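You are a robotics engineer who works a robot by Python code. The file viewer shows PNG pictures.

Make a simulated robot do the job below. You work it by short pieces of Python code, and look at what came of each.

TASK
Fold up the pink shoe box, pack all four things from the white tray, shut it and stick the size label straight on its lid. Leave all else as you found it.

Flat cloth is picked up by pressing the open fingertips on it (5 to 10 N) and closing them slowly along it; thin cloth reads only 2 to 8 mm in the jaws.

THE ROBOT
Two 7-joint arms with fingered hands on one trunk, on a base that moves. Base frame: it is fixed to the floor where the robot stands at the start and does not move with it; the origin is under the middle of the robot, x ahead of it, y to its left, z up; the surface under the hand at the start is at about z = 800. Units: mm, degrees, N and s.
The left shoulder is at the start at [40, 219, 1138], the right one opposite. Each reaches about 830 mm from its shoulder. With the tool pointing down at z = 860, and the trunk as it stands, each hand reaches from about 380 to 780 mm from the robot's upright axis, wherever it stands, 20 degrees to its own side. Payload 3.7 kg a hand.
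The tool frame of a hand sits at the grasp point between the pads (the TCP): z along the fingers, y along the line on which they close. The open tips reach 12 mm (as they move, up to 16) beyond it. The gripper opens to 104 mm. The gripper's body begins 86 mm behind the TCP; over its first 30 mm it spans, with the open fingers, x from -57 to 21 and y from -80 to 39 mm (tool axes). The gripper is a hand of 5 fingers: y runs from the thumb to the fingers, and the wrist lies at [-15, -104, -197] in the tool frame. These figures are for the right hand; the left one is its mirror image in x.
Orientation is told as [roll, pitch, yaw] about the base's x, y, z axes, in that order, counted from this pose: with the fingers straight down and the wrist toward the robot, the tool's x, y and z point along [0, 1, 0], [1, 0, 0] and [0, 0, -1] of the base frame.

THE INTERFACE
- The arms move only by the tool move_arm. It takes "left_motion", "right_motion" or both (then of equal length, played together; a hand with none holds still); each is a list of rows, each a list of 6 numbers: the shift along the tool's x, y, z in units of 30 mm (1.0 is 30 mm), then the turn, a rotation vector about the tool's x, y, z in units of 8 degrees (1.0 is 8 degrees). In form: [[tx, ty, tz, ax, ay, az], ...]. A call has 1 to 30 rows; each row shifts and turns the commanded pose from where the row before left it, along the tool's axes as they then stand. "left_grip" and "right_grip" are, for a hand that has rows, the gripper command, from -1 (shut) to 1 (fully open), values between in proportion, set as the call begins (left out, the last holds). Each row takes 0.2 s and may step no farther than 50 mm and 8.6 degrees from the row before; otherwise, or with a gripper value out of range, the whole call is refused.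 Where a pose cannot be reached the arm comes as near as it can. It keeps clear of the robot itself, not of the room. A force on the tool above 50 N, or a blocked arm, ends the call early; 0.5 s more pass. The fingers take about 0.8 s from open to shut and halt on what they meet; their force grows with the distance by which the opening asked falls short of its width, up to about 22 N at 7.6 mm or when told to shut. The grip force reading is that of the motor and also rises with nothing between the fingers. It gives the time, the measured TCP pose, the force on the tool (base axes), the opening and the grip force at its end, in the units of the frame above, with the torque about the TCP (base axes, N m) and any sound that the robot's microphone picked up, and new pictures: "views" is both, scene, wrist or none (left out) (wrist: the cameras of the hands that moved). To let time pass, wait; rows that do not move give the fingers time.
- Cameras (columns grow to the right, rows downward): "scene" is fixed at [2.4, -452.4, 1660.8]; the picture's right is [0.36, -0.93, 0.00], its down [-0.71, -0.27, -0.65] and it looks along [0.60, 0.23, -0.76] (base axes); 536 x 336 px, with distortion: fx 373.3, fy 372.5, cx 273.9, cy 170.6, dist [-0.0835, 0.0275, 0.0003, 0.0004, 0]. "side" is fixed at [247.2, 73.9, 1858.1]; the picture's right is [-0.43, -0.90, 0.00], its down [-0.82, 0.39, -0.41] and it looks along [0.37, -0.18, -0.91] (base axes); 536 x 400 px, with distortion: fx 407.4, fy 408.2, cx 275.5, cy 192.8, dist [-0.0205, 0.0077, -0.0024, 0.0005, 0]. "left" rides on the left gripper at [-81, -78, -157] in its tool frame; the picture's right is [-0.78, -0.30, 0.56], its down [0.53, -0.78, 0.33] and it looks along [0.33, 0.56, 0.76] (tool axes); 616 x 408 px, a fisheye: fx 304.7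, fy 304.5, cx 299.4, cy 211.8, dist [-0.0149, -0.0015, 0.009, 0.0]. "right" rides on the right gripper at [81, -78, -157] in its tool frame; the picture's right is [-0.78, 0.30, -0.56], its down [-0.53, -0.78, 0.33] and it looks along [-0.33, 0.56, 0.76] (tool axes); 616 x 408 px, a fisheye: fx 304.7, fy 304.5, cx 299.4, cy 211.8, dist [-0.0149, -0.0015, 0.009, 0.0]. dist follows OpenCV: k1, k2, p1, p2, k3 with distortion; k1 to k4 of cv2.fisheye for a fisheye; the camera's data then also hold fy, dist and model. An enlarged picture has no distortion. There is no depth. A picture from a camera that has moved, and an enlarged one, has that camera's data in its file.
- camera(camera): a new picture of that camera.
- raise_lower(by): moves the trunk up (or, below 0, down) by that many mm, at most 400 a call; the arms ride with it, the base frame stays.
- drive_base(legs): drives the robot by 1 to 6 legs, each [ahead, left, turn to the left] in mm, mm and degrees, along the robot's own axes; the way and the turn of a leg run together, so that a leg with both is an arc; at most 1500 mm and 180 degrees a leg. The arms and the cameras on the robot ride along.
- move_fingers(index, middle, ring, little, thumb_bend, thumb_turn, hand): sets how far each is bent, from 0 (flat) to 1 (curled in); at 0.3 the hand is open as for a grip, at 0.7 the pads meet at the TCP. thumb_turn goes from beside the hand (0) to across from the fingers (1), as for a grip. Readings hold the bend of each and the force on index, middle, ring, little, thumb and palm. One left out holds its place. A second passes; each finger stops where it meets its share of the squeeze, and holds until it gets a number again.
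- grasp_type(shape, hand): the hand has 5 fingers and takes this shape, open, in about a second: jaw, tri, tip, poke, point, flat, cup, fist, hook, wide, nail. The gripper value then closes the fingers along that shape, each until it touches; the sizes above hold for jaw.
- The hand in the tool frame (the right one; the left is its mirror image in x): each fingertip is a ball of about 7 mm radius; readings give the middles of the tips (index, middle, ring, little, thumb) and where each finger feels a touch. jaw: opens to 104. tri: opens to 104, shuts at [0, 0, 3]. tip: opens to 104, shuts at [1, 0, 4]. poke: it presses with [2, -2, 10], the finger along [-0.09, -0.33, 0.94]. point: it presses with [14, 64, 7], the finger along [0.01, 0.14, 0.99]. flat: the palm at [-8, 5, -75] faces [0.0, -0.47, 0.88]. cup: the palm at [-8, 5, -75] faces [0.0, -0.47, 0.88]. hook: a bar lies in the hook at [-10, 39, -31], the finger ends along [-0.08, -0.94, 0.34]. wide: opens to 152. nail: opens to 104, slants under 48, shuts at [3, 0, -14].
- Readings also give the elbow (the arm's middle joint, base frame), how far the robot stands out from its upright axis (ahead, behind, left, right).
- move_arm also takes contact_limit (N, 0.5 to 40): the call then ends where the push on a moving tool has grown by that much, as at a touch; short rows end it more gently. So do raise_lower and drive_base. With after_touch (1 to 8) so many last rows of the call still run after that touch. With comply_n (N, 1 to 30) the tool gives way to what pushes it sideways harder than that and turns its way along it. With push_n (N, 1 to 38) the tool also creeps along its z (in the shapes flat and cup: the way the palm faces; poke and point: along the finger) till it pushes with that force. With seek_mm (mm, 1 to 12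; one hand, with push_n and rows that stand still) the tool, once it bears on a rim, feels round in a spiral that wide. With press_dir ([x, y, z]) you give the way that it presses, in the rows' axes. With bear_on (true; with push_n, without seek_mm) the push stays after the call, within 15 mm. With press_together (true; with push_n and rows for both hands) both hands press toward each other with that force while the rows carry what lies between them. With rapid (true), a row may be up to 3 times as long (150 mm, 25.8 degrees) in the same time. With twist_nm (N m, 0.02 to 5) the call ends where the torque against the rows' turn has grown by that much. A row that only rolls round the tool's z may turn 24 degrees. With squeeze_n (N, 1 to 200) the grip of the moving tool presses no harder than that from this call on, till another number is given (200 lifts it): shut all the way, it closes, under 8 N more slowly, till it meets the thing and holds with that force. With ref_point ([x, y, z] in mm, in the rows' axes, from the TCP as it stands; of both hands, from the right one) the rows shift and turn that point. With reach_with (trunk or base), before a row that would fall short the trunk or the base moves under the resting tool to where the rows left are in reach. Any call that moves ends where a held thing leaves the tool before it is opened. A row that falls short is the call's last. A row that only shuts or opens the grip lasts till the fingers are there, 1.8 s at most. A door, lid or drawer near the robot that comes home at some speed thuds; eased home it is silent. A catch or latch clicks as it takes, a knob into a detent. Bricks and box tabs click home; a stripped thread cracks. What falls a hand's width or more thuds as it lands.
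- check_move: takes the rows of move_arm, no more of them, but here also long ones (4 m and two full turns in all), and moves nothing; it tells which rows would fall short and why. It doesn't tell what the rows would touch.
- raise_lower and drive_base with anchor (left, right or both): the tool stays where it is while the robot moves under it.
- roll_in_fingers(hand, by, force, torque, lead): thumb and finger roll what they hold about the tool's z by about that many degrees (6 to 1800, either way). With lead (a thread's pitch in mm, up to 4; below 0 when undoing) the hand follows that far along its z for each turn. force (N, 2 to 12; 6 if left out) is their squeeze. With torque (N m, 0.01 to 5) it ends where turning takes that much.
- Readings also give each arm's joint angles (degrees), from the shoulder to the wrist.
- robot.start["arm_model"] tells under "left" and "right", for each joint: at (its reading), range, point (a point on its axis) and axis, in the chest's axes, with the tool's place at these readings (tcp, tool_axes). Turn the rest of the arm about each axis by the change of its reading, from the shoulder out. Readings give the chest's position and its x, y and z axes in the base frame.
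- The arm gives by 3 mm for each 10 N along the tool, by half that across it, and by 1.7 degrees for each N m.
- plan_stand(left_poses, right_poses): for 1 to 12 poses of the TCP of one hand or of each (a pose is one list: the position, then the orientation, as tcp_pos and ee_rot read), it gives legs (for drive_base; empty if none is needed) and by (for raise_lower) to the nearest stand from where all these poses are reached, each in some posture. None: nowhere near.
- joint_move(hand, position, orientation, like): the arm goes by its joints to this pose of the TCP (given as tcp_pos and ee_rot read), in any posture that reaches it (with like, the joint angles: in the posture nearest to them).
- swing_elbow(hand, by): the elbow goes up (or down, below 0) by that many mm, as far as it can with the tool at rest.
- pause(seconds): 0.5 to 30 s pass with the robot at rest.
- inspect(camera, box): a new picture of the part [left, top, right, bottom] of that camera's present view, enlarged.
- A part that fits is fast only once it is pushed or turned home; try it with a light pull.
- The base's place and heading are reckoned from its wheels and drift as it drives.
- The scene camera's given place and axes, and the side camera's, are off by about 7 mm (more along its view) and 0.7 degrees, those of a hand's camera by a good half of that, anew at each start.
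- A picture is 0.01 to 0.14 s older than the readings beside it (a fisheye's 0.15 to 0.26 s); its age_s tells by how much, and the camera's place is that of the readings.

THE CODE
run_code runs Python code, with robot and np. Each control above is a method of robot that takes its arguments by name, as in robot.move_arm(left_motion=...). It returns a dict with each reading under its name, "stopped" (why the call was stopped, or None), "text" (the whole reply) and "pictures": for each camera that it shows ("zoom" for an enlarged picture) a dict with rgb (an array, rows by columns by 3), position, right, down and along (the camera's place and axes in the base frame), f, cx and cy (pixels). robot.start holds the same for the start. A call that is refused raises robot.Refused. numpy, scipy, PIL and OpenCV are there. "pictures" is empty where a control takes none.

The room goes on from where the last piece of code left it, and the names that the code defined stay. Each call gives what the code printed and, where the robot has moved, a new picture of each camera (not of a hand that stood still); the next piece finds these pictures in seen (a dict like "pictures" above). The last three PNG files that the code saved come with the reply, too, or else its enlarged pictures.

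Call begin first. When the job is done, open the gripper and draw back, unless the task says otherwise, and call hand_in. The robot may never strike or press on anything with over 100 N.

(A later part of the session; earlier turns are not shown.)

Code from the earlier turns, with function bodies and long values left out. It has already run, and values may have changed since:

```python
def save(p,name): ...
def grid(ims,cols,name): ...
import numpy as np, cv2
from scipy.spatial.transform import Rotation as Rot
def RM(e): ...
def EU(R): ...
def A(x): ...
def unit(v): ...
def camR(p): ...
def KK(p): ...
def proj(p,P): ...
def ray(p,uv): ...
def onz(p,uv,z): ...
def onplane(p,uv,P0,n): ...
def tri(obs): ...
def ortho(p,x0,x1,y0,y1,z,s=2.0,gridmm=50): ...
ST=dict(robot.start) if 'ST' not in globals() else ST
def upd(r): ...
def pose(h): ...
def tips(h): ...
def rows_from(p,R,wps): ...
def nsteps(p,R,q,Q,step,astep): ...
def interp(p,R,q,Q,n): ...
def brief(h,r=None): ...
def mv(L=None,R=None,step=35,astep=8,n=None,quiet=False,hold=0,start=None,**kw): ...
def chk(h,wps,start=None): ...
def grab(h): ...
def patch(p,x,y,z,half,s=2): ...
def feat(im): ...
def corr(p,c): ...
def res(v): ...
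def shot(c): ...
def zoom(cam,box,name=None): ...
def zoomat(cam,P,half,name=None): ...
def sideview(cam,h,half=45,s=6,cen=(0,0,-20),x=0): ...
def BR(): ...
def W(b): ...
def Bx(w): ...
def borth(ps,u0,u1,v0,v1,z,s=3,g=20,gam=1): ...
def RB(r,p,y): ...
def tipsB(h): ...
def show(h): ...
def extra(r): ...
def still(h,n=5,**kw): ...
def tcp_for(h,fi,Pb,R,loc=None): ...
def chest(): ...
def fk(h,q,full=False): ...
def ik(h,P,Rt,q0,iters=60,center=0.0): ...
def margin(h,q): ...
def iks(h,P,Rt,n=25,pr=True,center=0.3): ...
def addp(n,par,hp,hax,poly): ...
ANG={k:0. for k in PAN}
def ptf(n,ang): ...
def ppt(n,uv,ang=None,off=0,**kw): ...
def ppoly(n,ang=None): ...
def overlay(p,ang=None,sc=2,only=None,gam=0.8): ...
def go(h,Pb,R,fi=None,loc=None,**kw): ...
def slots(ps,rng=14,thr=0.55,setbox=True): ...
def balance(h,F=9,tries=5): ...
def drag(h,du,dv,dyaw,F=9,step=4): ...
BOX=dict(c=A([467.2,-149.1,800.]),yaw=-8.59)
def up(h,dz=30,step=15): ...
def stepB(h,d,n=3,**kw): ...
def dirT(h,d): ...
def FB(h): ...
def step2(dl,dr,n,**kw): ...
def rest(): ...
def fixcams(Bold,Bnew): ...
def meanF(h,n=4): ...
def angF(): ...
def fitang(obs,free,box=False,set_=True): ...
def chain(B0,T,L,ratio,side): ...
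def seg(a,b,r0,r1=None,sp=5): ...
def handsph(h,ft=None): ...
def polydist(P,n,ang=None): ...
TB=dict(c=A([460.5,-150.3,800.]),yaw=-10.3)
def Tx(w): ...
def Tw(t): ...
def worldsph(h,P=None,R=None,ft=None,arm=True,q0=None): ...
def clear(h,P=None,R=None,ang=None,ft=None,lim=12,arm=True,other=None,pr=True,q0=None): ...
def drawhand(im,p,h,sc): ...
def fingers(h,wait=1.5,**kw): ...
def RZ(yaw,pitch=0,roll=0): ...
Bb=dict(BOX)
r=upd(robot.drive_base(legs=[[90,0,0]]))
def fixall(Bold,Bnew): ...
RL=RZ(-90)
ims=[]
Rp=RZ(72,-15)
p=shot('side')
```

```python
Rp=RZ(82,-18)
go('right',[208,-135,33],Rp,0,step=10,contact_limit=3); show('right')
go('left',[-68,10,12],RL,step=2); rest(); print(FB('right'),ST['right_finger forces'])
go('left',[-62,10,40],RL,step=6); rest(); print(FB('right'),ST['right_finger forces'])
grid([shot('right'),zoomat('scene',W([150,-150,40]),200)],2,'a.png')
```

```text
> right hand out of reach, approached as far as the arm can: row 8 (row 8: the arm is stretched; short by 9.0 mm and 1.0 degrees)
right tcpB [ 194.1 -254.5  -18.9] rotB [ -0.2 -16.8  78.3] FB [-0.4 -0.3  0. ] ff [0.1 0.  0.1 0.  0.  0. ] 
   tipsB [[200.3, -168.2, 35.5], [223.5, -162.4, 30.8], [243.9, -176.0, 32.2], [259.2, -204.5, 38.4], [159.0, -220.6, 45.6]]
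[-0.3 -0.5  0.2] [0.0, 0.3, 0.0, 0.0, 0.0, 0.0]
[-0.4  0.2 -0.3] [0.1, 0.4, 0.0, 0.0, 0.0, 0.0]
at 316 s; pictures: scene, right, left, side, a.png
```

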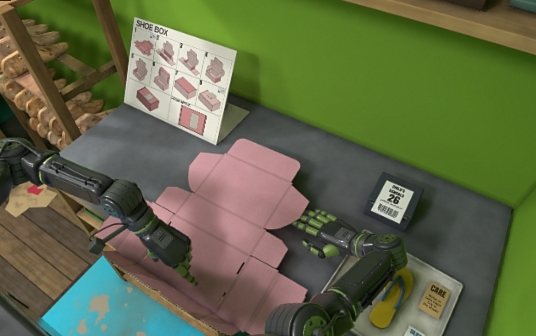

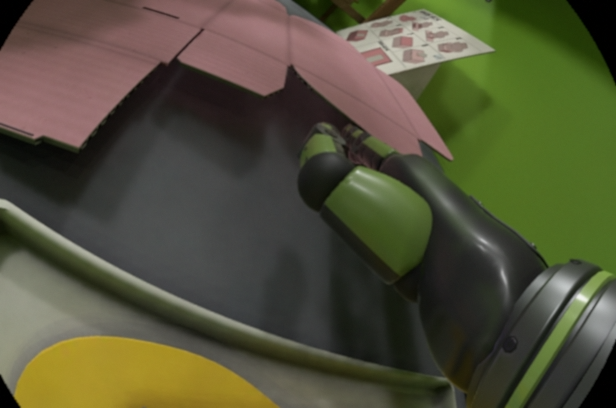

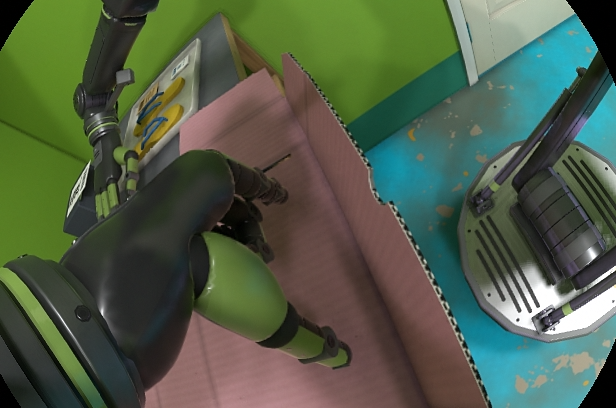

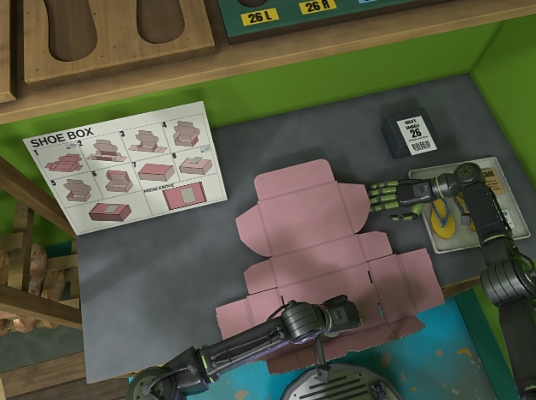

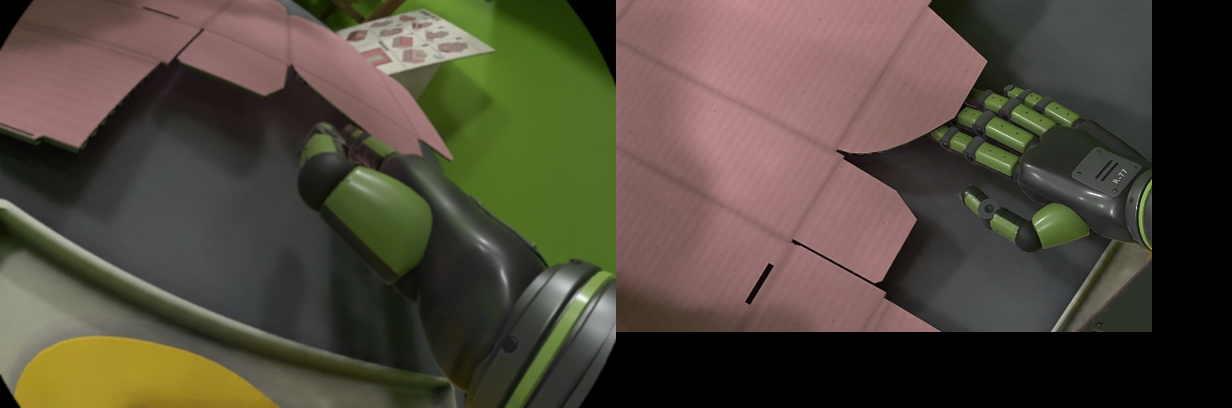

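```python
go('left',[-68,10,10],RL,step=8); go('left',[-68,10,4],RL,step=1.5); show('left')
Rp=RZ(70,-18)
go('right',[203,-133,33],Rp,0,step=8,contact_limit=3); show('right'); print(ST['right_joint angles']); rest()
a=zoomat('scene',W([150,-150,40]),200)
go('left',[-68,10,12],RL,step=2); go('left',[-62,10,40],RL,step=6); rest(); print(FB('right'),ST['right_finger forces'])
grid([a,zoomat('scene',W([150,-150,40]),200)],2,'a.png')
```

```text
left tcpB [-68.1   8.4   3.9] rotB [  0.2   0.  -90.2] FB [-0.5 -0.3  3.2] ff [1.5 0.  0.1 0.  1.5 0. ] 
   tipsB [[-68.2, -49.6, 2.3], [-59.0, 10.4, 50.6], [-43.0, 16.2, 59.4], [-31.5, 16.8, 65.5], [-69.0, 68.4, 2.1]]
right tcpB [ 185.5 -216.9  -22.3] rotB [  0.1 -17.9  70.1] FB [-0.2 -0.2 -0.4] ff [0.  0.1 0.  0.  0.  0. ] 
   tipsB [[202.3, -134.4, 31.2], [228.8, -131.6, 28.4], [245.7, -147.3, 30.3], [256.8, -177.8, 35.9], [155.4, -178.0, 42.1]]
[52.1, 34.4, -47.8, 48.9, 110.3, -66.0, -81.9]
[0.3 0.6 0.1] [0.0, 0.4, 0.1, 0.0, 0.1, 0.0]
at 325 s; pictures: scene, right, side, a.png
```

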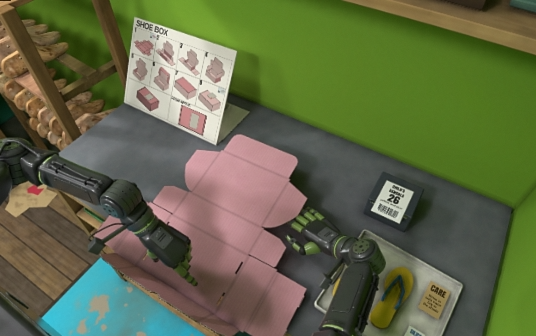

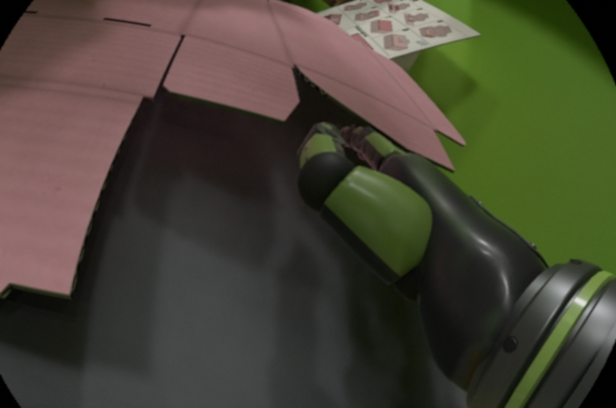

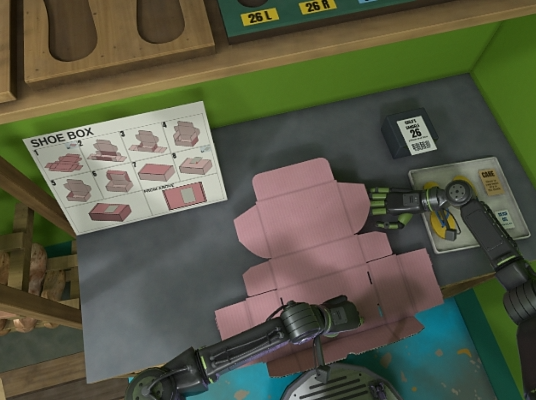

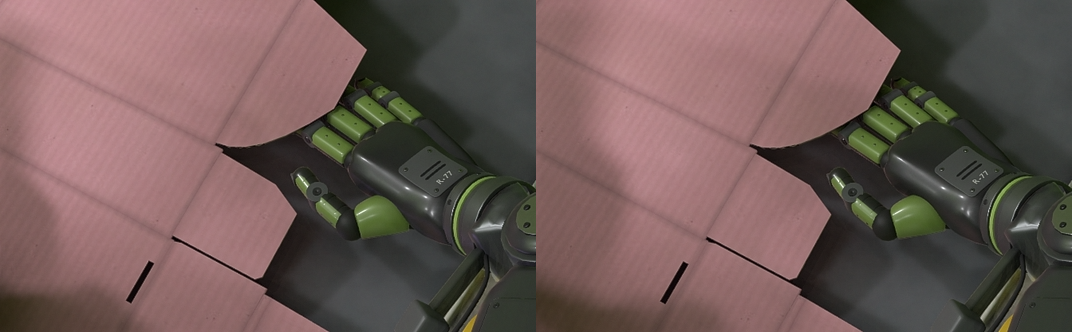

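```python
go('left',[25,0,50],RL,step=15); go('left',[25,0,14],RL,step=3); show('left'); print(FB('right'))
balance('left',14); show('left'); print(FB('right'),ST['right_finger forces']); rest()
ANG['B']=22
slots([shot('left'),shot('side')])
grid([overlay(zoom('side',[200,130,460,380]),sc=1.6),overlay(zoom('scene',[120,110,400,336]),sc=1.6)],2,'a.png')
```

```text
left tcpB [24.5  0.8 14.8] rotB [  0.3   0.1 -89.8] FB [ 0.2 -0.6  5.1] ff [2.5 0.1 0.1 0.  2.4 0.1] 
   tipsB [[24.5, -57.8, 12.4], [33.4, 2.8, 61.6], [49.5, 8.7, 70.3], [60.9, 9.4, 76.5], [23.7, 61.1, 14.0]]
[ 0.  -1.9 -2. ]
  fingers 7.7 thumb 4.1;  fingers 7.7 thumb 5.4;
left tcpB [24.2 -1.9 11.2] rotB [  0.5  -0.5 -89.9] FB [ 0.6 -1.5 12.8] ff [7.5 0.1 0.  0.1 5.4 0.1] 
   tipsB [[24.4, -56.7, 8.5], [33.0, 0.5, 58.0], [49.0, 6.4, 66.7], [60.5, 7.2, 72.9], [24.0, 57.5, 10.1]]
[-0.7 -0.5 -2.2] [1.9, 0.1, 0.0, 0.0, 0.0, 0.0]
slots n 4 shift [-17.64, 12.18, 2.04] res [0.3 0.2 0.3 1.3 1.  0.5 1.  0.5]
{'c': array([ 319.6, -110.8,  800. ]), 'yaw': np.float64(-7.103902205968009)}
at 335 s; pictures: scene, left, side, a.png
```

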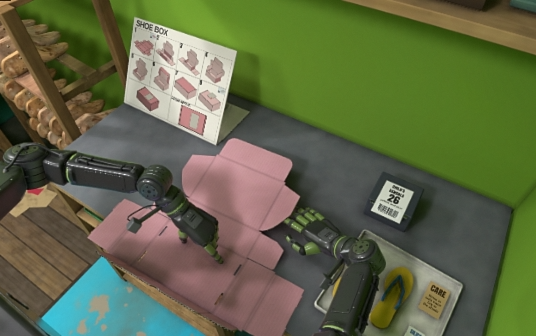

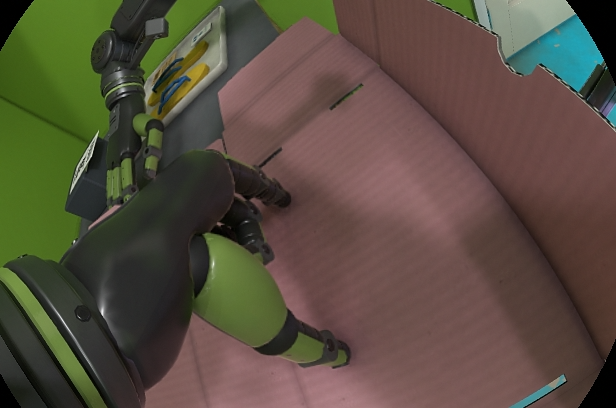

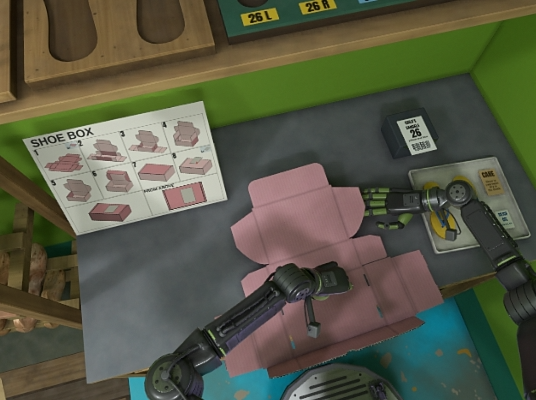

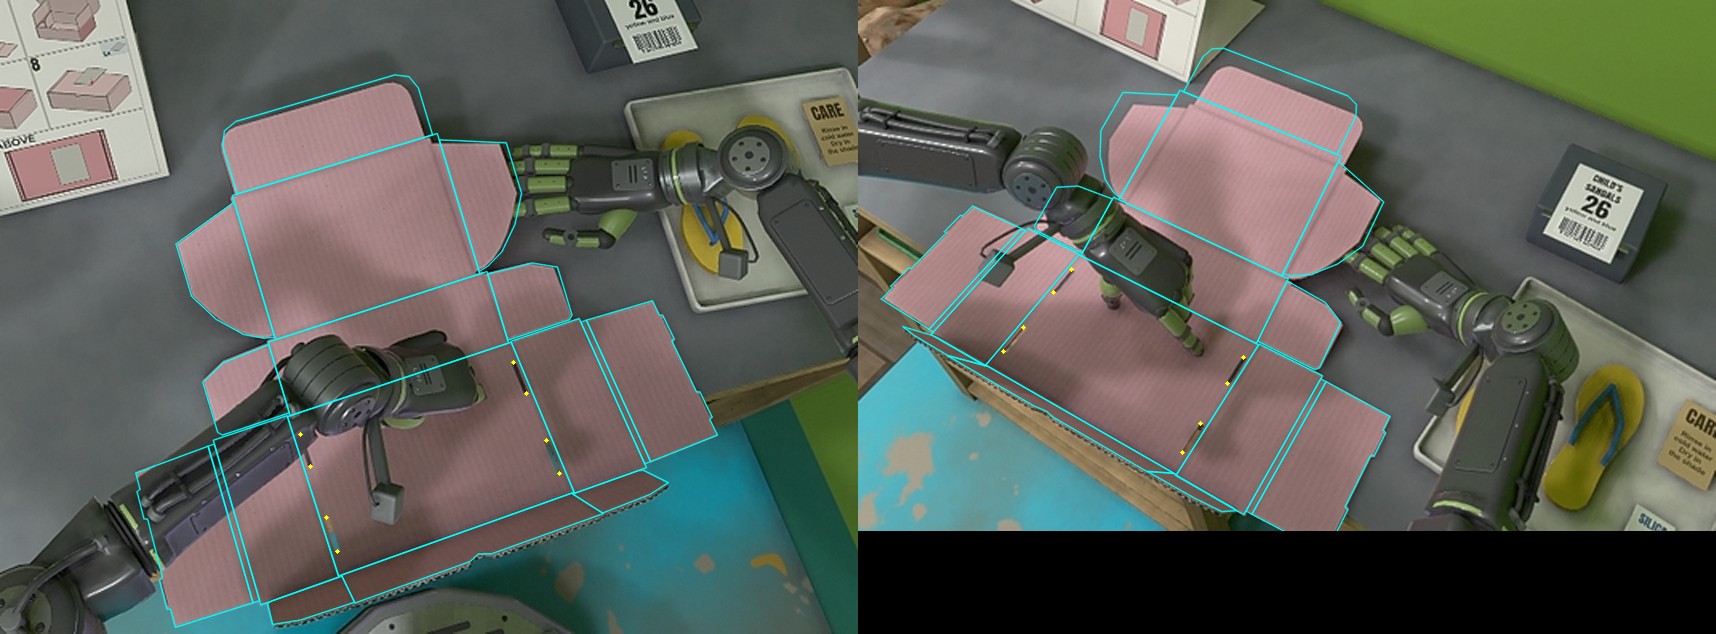

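```python
show('right'); show('left'); print(Tx(BOX['c']))
SL_,_=worldsph('left')
path=[]
for b,yaw,pit,d,v in ((20,70,-20,214,-148),(26,72,-23,208,-140),(35,74,-25,204,-136),(48,78,-28,200,-134),(60,80,-30,200,-134),(70,82,-30,200,-134)):
    a=dict(ANG,B=b,lid=7 if b>22 else 0,wR=4 if b>22 else 0); R=RZ(yaw,pit); P=tcp_for('right',0,ppt('wR',(d,v),a,off=-13 if b<50 else -11),R); path.append((P,R))
    print(b,Bx(P).round(0),end=' '); clear('right',P,R,a,other=SL_,lim=6); print('      left:',end=''); clear('left',ang=a,lim=10)
```

```text
right tcpB [ 194.6 -238.2  -23.8] rotB [  0.1 -18.   68. ] FB [ 0.8 -0.7 -1.9] ff [1.8 0.  0.1 0.  0.  0. ] 
   tipsB [[215.4, -154.8, 32.4], [241.0, -153.9, 26.3], [257.5, -170.9, 29.0], [267.3, -201.8, 34.5], [166.2, -199.6, 40.1]]
left tcpB [ 41.3 -15.6  11.2] rotB [  0.5  -0.5 -91.9] FB [ 0.2 -0.9 13.2] ff [7.8 0.  0.1 0.  5.2 0. ] 
   tipsB [[39.6, -70.3, 8.5], [50.2, -13.5, 58.0], [66.4, -8.1, 66.7], [77.9, -7.8, 72.9], [43.2, 43.8, 10.1]]
[-148.    11.2    0. ]
20 [ 193. -230.  -24.] IK e=0.000 m=39 j4=46  index/wR -6 middle/wR -1 ring/wR 1
      left:IK e=0.000 m=47 j4=97  index/floor -1 thumb/floor 0 index/table 1 thumb/table 3
26 [ 185. -221.   -9.] IK e=0.000 m=38 j4=50  index/wR -7 middle/wR 3
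      left:IK e=0.000 m=47 j4=97  index/floor -1 thumb/floor 0 index/table 1 thumb/table 3
35 [ 176. -215.    3.] IK e=0.000 m=36 j4=53  index/wR -8
      left:IK e=0.000 m=47 j4=97  index/floor -1 thumb/floor 0 index/table 1 thumb/table 3
48 [ 162. -210.   18.] IK e=0.000 m=33 j4=54  index/wR -9
      left:IK e=0.000 m=47 j4=97  index/floor -1 thumb/floor 0 index/table 1 thumb/table 3
60 [ 143. -207.   32.] IK e=0.000 m=31 j4=60  index/wR -8
      left:IK e=0.000 m=47 j4=97  index/floor -1 thumb/floor 0 index/table 1 thumb/table 3
70 [ 126. -207.   42.] IK e=0.000 m=31 j4=65  index/wR -6
      left:IK e=0.000 m=47 j4=97  index/floor -1 thumb/floor 0 index/table 1 thumb/table 3 little/B 9
at 335 s; pictures: none, as the robot has not moved
```

```python
for P,R in path:
    r=mv(R=(P,R),step=6,quiet=True,hold=2); print(tipsB('right')[0],FB('right'),ST['right_finger forces'],'| L',FB('left'),ST['left_finger forces'][0],ST['left_finger forces'][4])
    if r.get('stopped') or np.linalg.norm(FB('right'))>7: break
rest(); slots([shot('left'),shot('side')]); ANG.update(B=72,lid=7,wR=4)
grid([overlay(zoom('side',[200,130,460,380]),sc=1.6),overlay(zoom('scene',[120,70,400,336]),sc=1.6)],2,'a.png')
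```

```text
[ 203.3 -146.2   28.2] [-1.1 -1.5 -1.8] [2.0, 0.0, 0.0, 0.0, 0.0, 0.0] | L [ 0.4 -2.6 13.1] 7.3 5.9
[ 200.8 -144.4   45.1] [ 1.3 -0.2 -1.2] [0.0, 1.8, 0.0, 0.0, 0.0, 0.0] | L [-0.4 -2.3 13.1] 7.4 5.8
[ 189.4 -140.9   64.5] [ 0.9 -0.6 -2.4] [3.1, 0.0, 0.0, 0.0, 0.0, 0.0] | L [ 0.1 -0.7 13.7] 7.8 5.3
[ 165.1 -135.4   90.1] [ 2.7 -4.1 -0.5] [4.4, 0.0, 0.1, 0.0, 0.0, 0.0] | L [ 0.7 -0.3 14.2] 8.6 5.0
[ 145.6 -136.3   95.2] [ 1.7 -1.1 -2. ] [2.8, 0.0, 0.1, 0.1, 0.1, 0.1] | L [-0.4 -0.2 13.6] 9.0 4.7
[ 121.8 -138.2  106.7] [ 2.9 -2.  -0.5] [3.3, 0.0, 0.1, 0.1, 0.1, 0.0] | L [ 0.3 -1.3 14.5] 8.4 5.5
slots n 4 shift [-1.84, 0.12, 0.52] res [1.5 1.5 1.  2.5 0.  0.2 0.  0.3]
{'c': array([ 317.8, -110.5,  800. ]), 'yaw': np.float64(-6.586851396516288)}
at 348 s; pictures: scene, right, side, a.png
```

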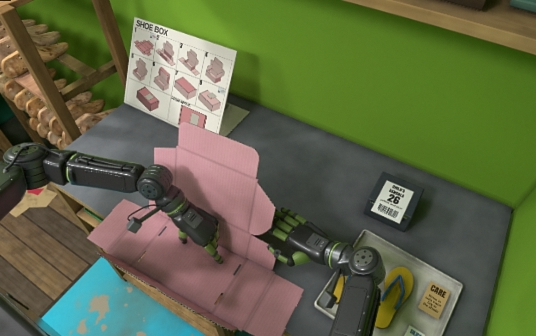

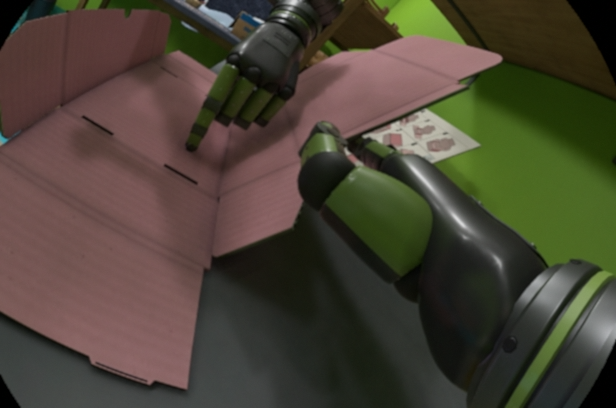

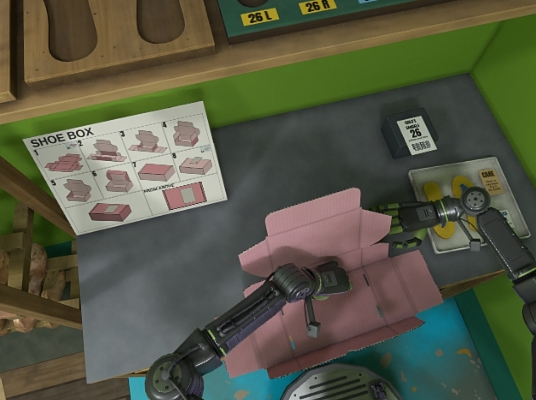

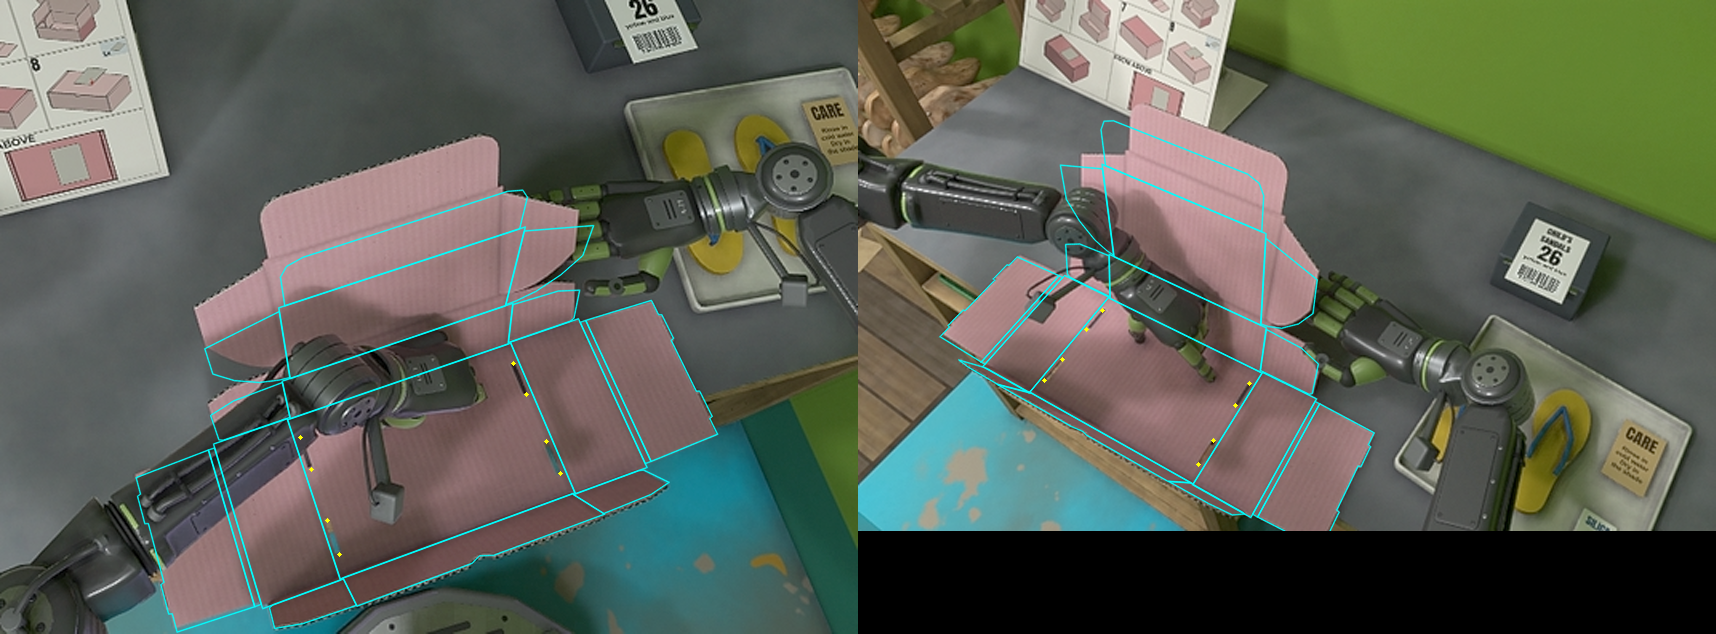

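```python
mv(R=[path[4],path[3],path[2],path[1]],step=10,quiet=True,hold=2); print(tipsB('right')[0],FB('right'),ST['right_finger forces'])
go('right',[190,-230,75],RZ(65,-20),0,step=15); go('right',[120,-260,150],RZ(55,-10),0); rest()
ANG.update(B=38,lid=0,wR=0)
grid([overlay(shot('right'),sc=1.5),overlay(zoom('scene',[120,70,400,336]),sc=1.6)],2,'a.png')
```

```text
[ 197.6 -145.1   52.1] [ 0.7 -1.3 -0.1] [0.0, 0.0, 0.1, 0.0, 0.0, 0.0]
at 357 s; pictures: scene, right, side, a.png
```

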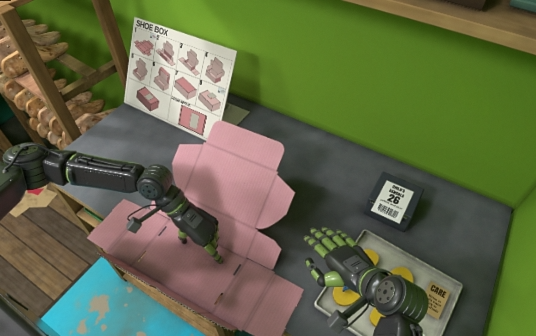

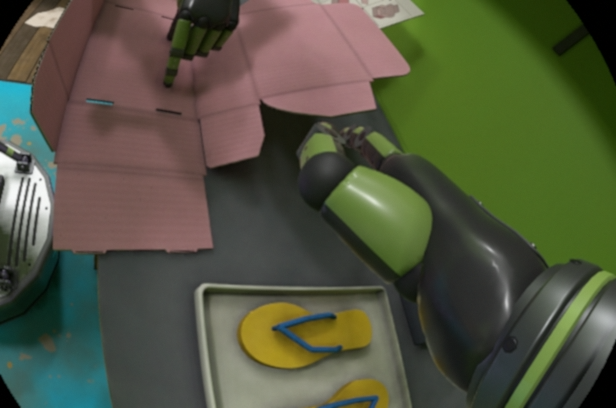

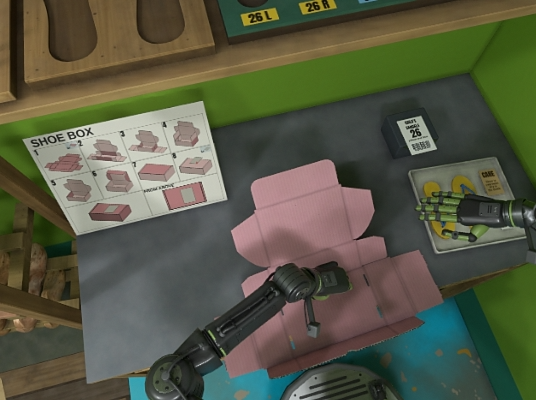

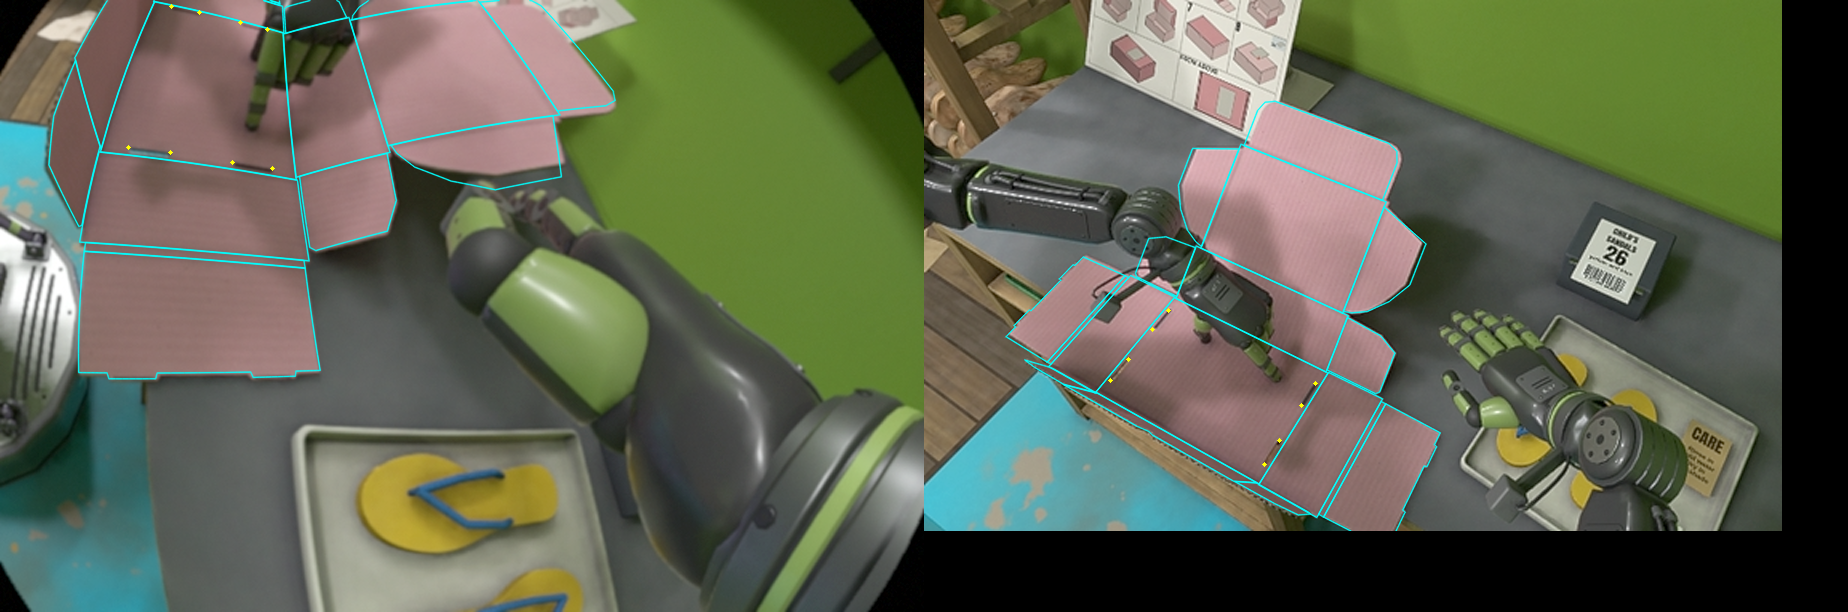

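```python
ANG['wR']=10
RL=RZ(-90,0,15)
clear('left',W([78,0,13]),RL)
go('left',[41,-10,15],RZ(-90),step=3); go('left',[55,0,16],RL,step=6); go('left',[74,0,13],RL,step=5); show('left')
Bn=dict(c=Tw([-80,15,0]),yaw=TB['yaw']); BOX.update(Bn)
go('left',[77,0,13],RZ(-90,0,15),step=6,astep=1,contact_limit=6); show('left'); rest()
slots([shot('left'),shot('right')]); print(Tx(BOX['c']))
grid([overlay(shot('right'),sc=1.5),overlay(zoom('scene',[120,70,400,336]),sc=1.6)],2,'a.png')
```

```text
IK e=0.000 m=42 j4=102  index/B -1 index/floor 0 thumb/B 1 thumb/floor 2 index/table 3 thumb/table 4
left tcpB [74.3  2.9 13.8] rotB [ 14.9   0.2 -90.3] FB [-2.1  0.4  4.8] ff [4.8 0.1 0.  0.1 0.  0. ] 
   tipsB [[74.3, -49.6, 9.0], [71.2, 4.7, 61.3], [84.5, 10.4, 73.9], [94.1, 11.0, 82.7], [74.8, 62.2, 12.6]]
STOPPED: stopped in row 6 (left hand): the force on the tool changed by as much as was asked; the commanded pose now lies on the row's line, as far along as th
left tcpB [27.5  0.9 14.5] rotB [ 15.4  -0.5 -87.4] FB [0.8 0.7 3.1] ff [2.5 0.  0.1 0.  0.  0. ] 
   tipsB [[31.1, -46.0, 9.5], [23.8, 3.1, 61.9], [36.8, 9.6, 74.6], [46.2, 10.8, 83.5], [24.9, 61.5, 14.0]]
slots: too few []
[-80.  15.   0.]
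at 365 s; pictures: scene, left, side, a.png
```

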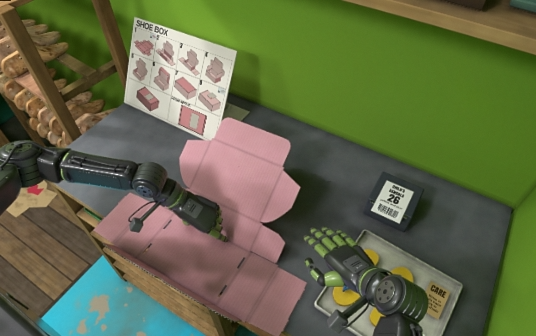

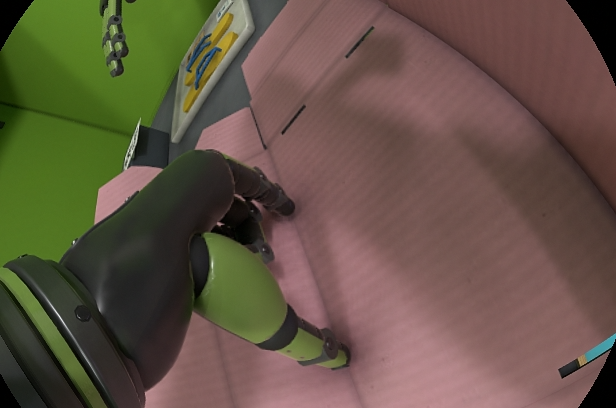

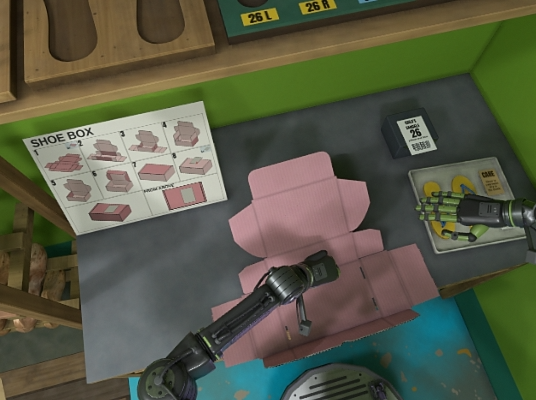

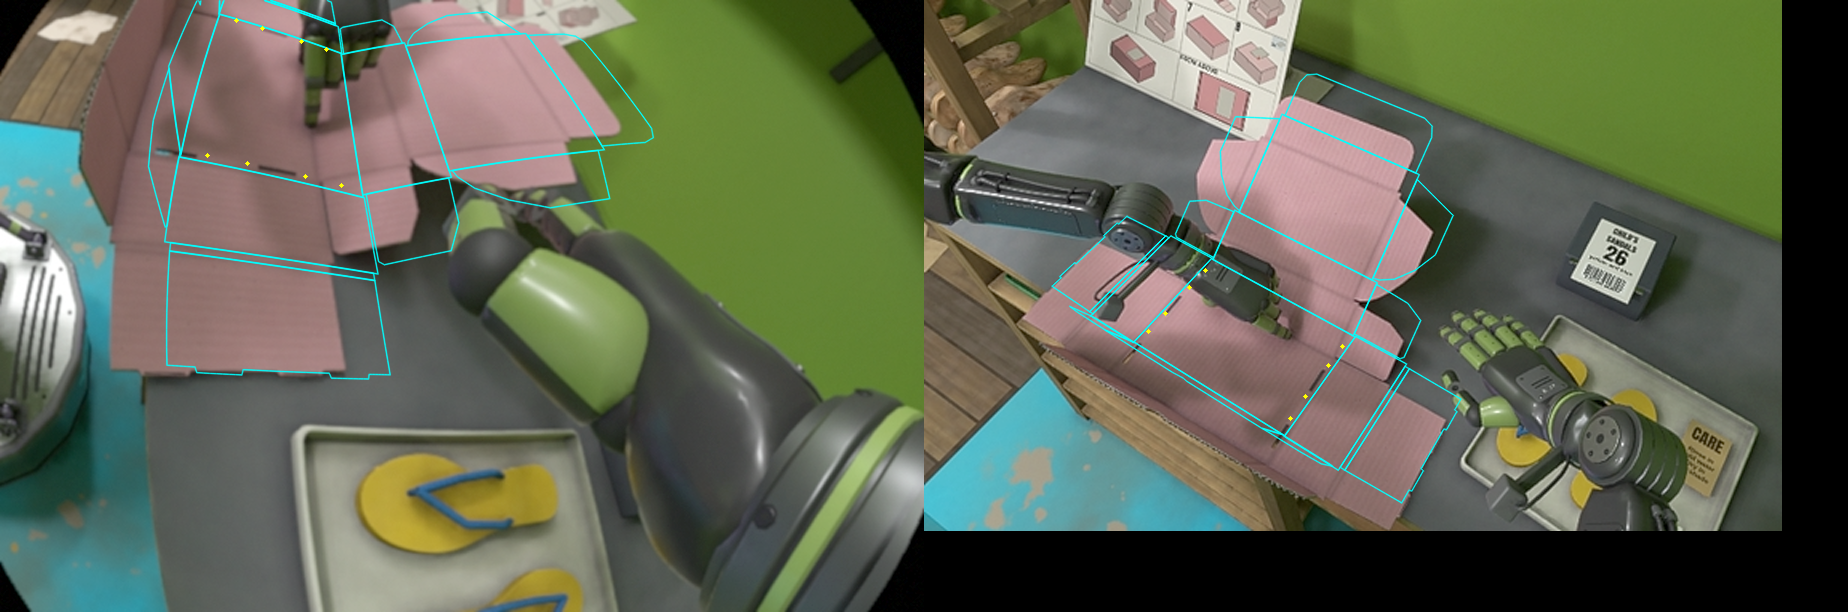

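```python
RL=RZ(-90,-1,15)
go('left',[26,1,17],RL,step=3); show('left')
go('left',[80,0,16],RL,step=6,astep=1,contact_limit=9); show('left'); rest()
slots([shot('left'),shot('right')],rng=20); print(Tx(BOX['c']))
grid([overlay(shot('right'),sc=1.5),overlay(zoom('scene',[120,70,400,336]),sc=1.6)],2,'a.png')
```

```text
left tcpB [26.2  0.1 17.1] rotB [ 15.   -0.8 -90.1] FB [-0.6  0.7  0.2] ff [0.  0.  0.  0.1 0.  0. ] 
   tipsB [[26.4, -57.2, 16.2], [23.0, 2.8, 64.6], [36.3, 8.7, 77.0], [45.8, 9.5, 85.9], [26.5, 60.8, 16.3]]
left tcpB [79.2  0.5 14.1] rotB [ 14.9  -0.8 -90.1] FB [-0.8 -0.3  1.4] ff [0. 0. 0. 0. 0. 0.] 
   tipsB [[79.3, -56.6, 13.4], [76.0, 3.1, 61.6], [89.4, 9.1, 74.0], [98.9, 9.9, 82.9], [79.5, 60.1, 11.7]]
slots: too few []
[-80.  15.   0.]
at 372 s; pictures: scene, left, side, a.png
```

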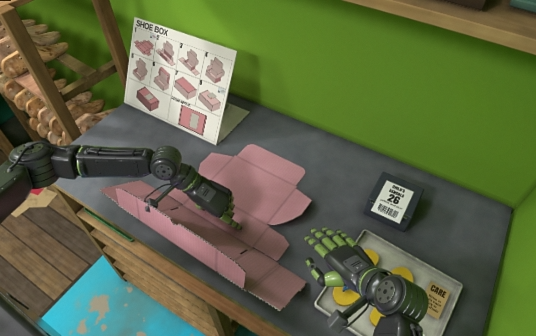

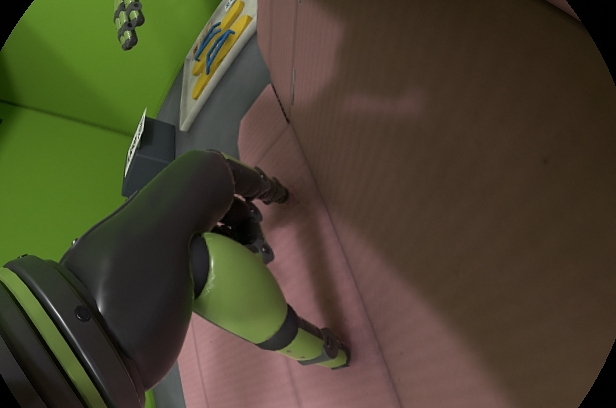

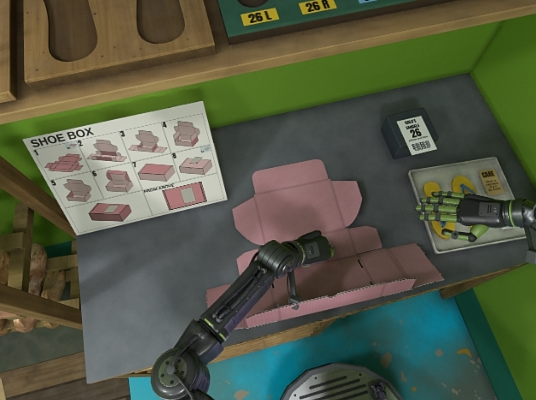

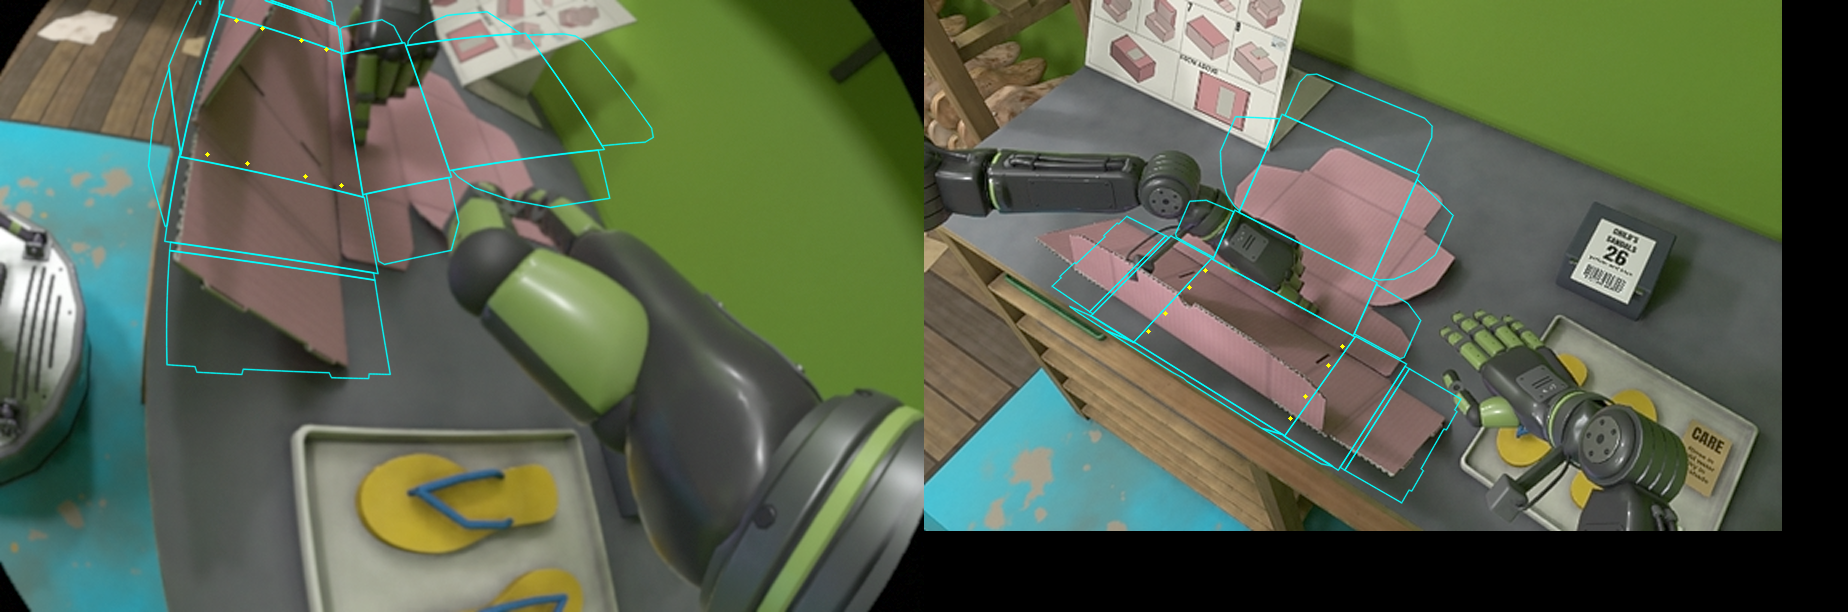

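```python
save(borth([zoom('side',[200,130,460,380])],-100,380,-300,300,1.5,1.8,20),'a.png'); show('left'); print(ST['left_force'])
```

```text
left tcpB [79.3  0.7 13.9] rotB [ 15.   -0.8 -90.1] FB [-0.6 -0.   0.3] ff [0.  0.  0.  0.  0.  0.1] 
   tipsB [[79.5, -56.4, 13.2], [76.1, 3.4, 61.4], [89.4, 9.3, 73.8], [99.0, 10.1, 82.7], [79.7, 60.4, 11.5]]
[-0.6, 0.1, 0.3]
at 372 s; pictures: a.png
```

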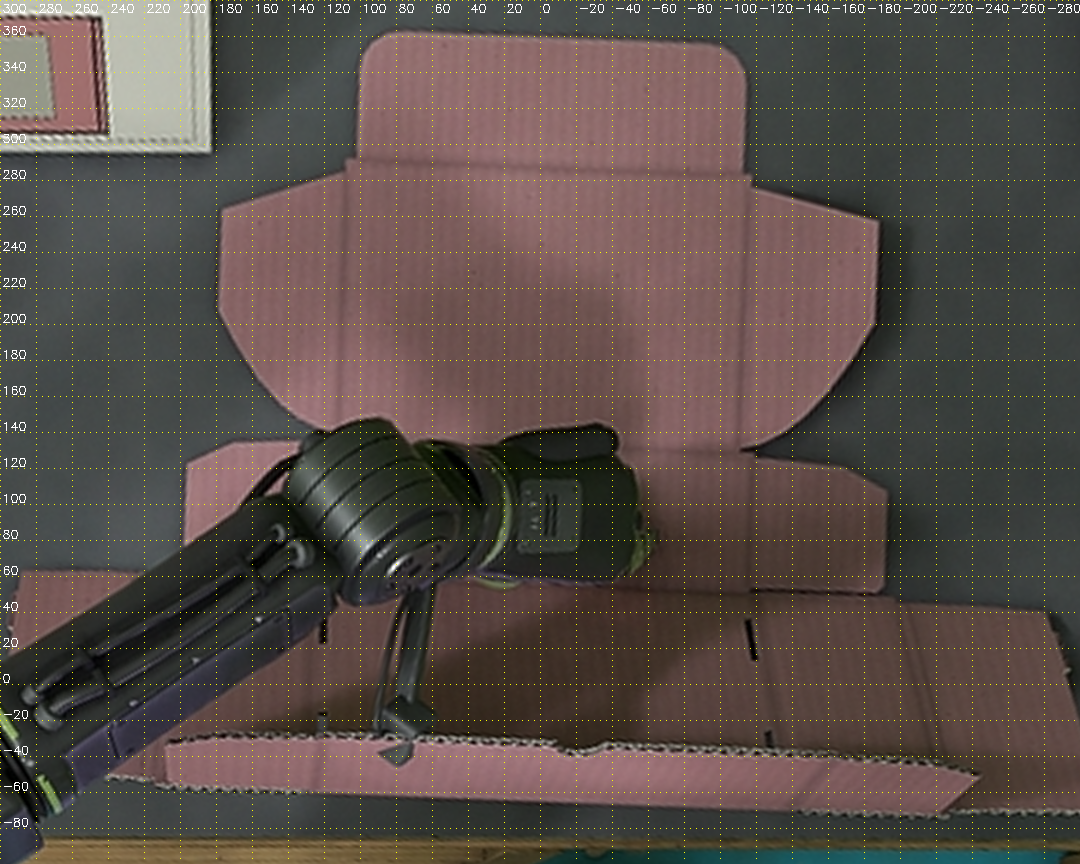

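```python
BOX['c']=W([-24,3,0]); BOX['yaw']-=2
RL=RZ(-90,-1,-8)
go('left',[104,0,18],RL,step=8,astep=4); go('left',[95,0,55],RL,step=10); go('left',[35,0,58],RL,step=10); rest()
a=zoom('scene',[90,110,370,336])
go('left',[30,0,15],RZ(-90,-1,0),step=3,astep=2); show('left'); rest()
slots([shot('left'),shot('right')],rng=20); print(Tx(BOX['c']))
grid([a,overlay(zoom('scene',[90,110,370,336]),sc=1)],2,'a.png')
```

```text
left tcpB [29.6  1.6 14.4] rotB [  0.2  -0.7 -90.1] FB [-0.2  0.1  0.1] ff [0.  0.2 0.  0.  0.  0. ] 
   tipsB [[29.4, -55.5, 13.6], [38.6, 4.2, 61.1], [54.7, 10.1, 69.8], [66.2, 10.8, 75.9], [29.7, 62.2, 13.0]]
slots n 4 shift [-1.73, 3.12, -0.17] res [0.2 3.2 1.3 0.3 0.5 0.3 0.5 0.2]
{'c': array([ 363.1, -108.5,  800. ]), 'yaw': np.float64(-12.442141358632563)}
[-105.6   21.2    0. ]
at 381 s; pictures: scene, left, side, a.png
```

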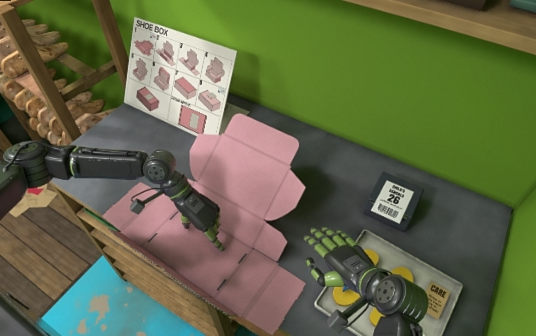

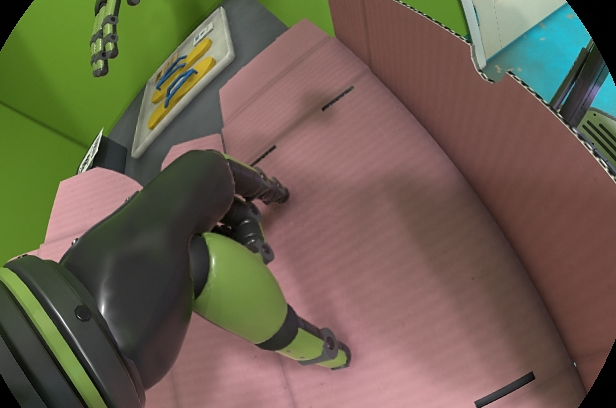

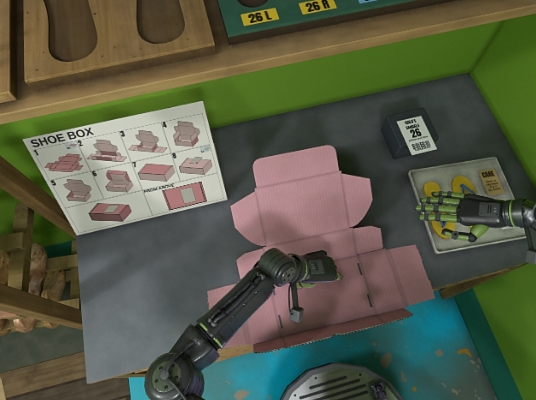

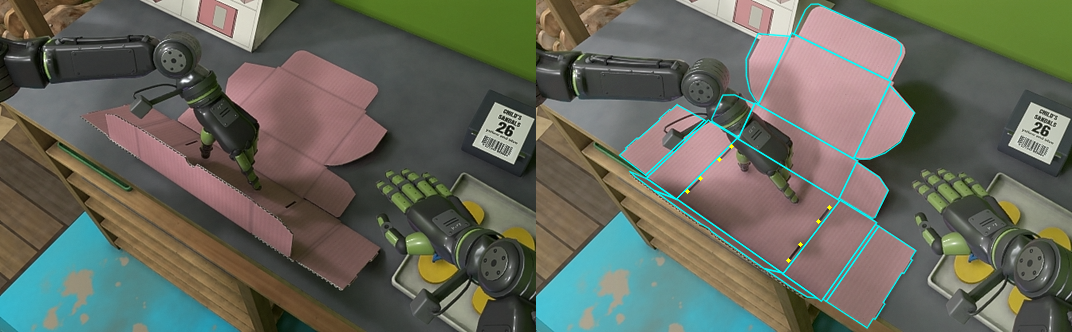

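```python
a=dict(ANG,B=122,lid=3,wR=15)
for u0,v0,yaw,lean in ((-15,60,-90,20),(-15,90,-90,20),(-25,90,-90,15),(-25,90,-90,25),(-25,70,-75,25),(-30,110,-90,15),(-20,90,-80,30)):
    print(u0,v0,yaw,lean,end=' '); clear('left',W([u0,v0,11.5]),RZ(yaw,0,lean),a,lim=8)
for b,yaw,pit,d,v in ((38,62,-25,204,-130),(48,66,-28,200,-130),(70,74,-30,200,-126),(95,82,-30,196,-124),(122,86,-30,192,-122)):
    a=dict(ANG,B=b,lid=4,wR=16); R=RZ(yaw,pit); P=tcp_for('right',0,ppt('wR',(d,v),a,off=-12),R)
    print(b,Bx(P).round(0),end=' '); clear('right',P,R,a,lim=8)
```

```text
-15 60 -90 20 IK e=0.000 m=27 j4=117  flange/wL -23 flange/lid -13 fore/wL -5 palm/lid -4 flange/T -2 little/lid -1 palm/wL -0 index/floor 1 thumb/floor 1
-15 90 -90 20 IK e=0.000 m=27 j4=117  flange/wL -19 palm/wL -4 palm/lid -3 little/lid -1 index/floor 1 thumb/SL 1 index/table 3 thumb/table 3 flange/lid 5
-25 90 -90 15 IK e=0.000 m=28 j4=116  flange/wL -24 palm/wL -4 palm/lid -3 index/floor 1 thumb/SL 1 little/lid 2 index/table 3 flange/lid 3 fore/wL 3
-25 90 -90 25 IK e=0.000 m=22 j4=122  index/floor 1 thumb/SL 1 flange/wL 3 index/table 3 thumb/table 3
-25 70 -75 25 IK e=0.000 m=18 j4=126  index/floor 1 thumb/SL 1 thumb/floor 3 index/table 3 thumb/table 3 palm/lid 6
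-30 110 -90 15 IK e=0.000 m=27 j4=117  flange/wL -17 palm/wL 0 index/floor 1 thumb/SL 1 palm/lid 2 index/table 3 thumb/table 3 little/lid 6
-20 90 -80 30 IK e=0.000 m=17 j4=127  index/floor 1 thumb/SL 1 index/table 3 thumb/table 3
38 [ 155. -206.   13.] IK e=0.000 m=56 j4=74  index/wR -8 middle/wR 5
48 [ 144. -205.   23.] IK e=0.000 m=51 j4=73  index/wR -8
70 [ 117. -201.   45.] IK e=0.000 m=44 j4=76  index/wR -3
95 [  77. -199.   50.] IK e=0.000 m=40 j4=80  index/wR 4
122 [  32. -197.   32.] IK e=0.000 m=40 j4=87  thumb/wR 3 index/wR 4 index/lid 8
at 381 s; pictures: none, as the robot has not moved
```

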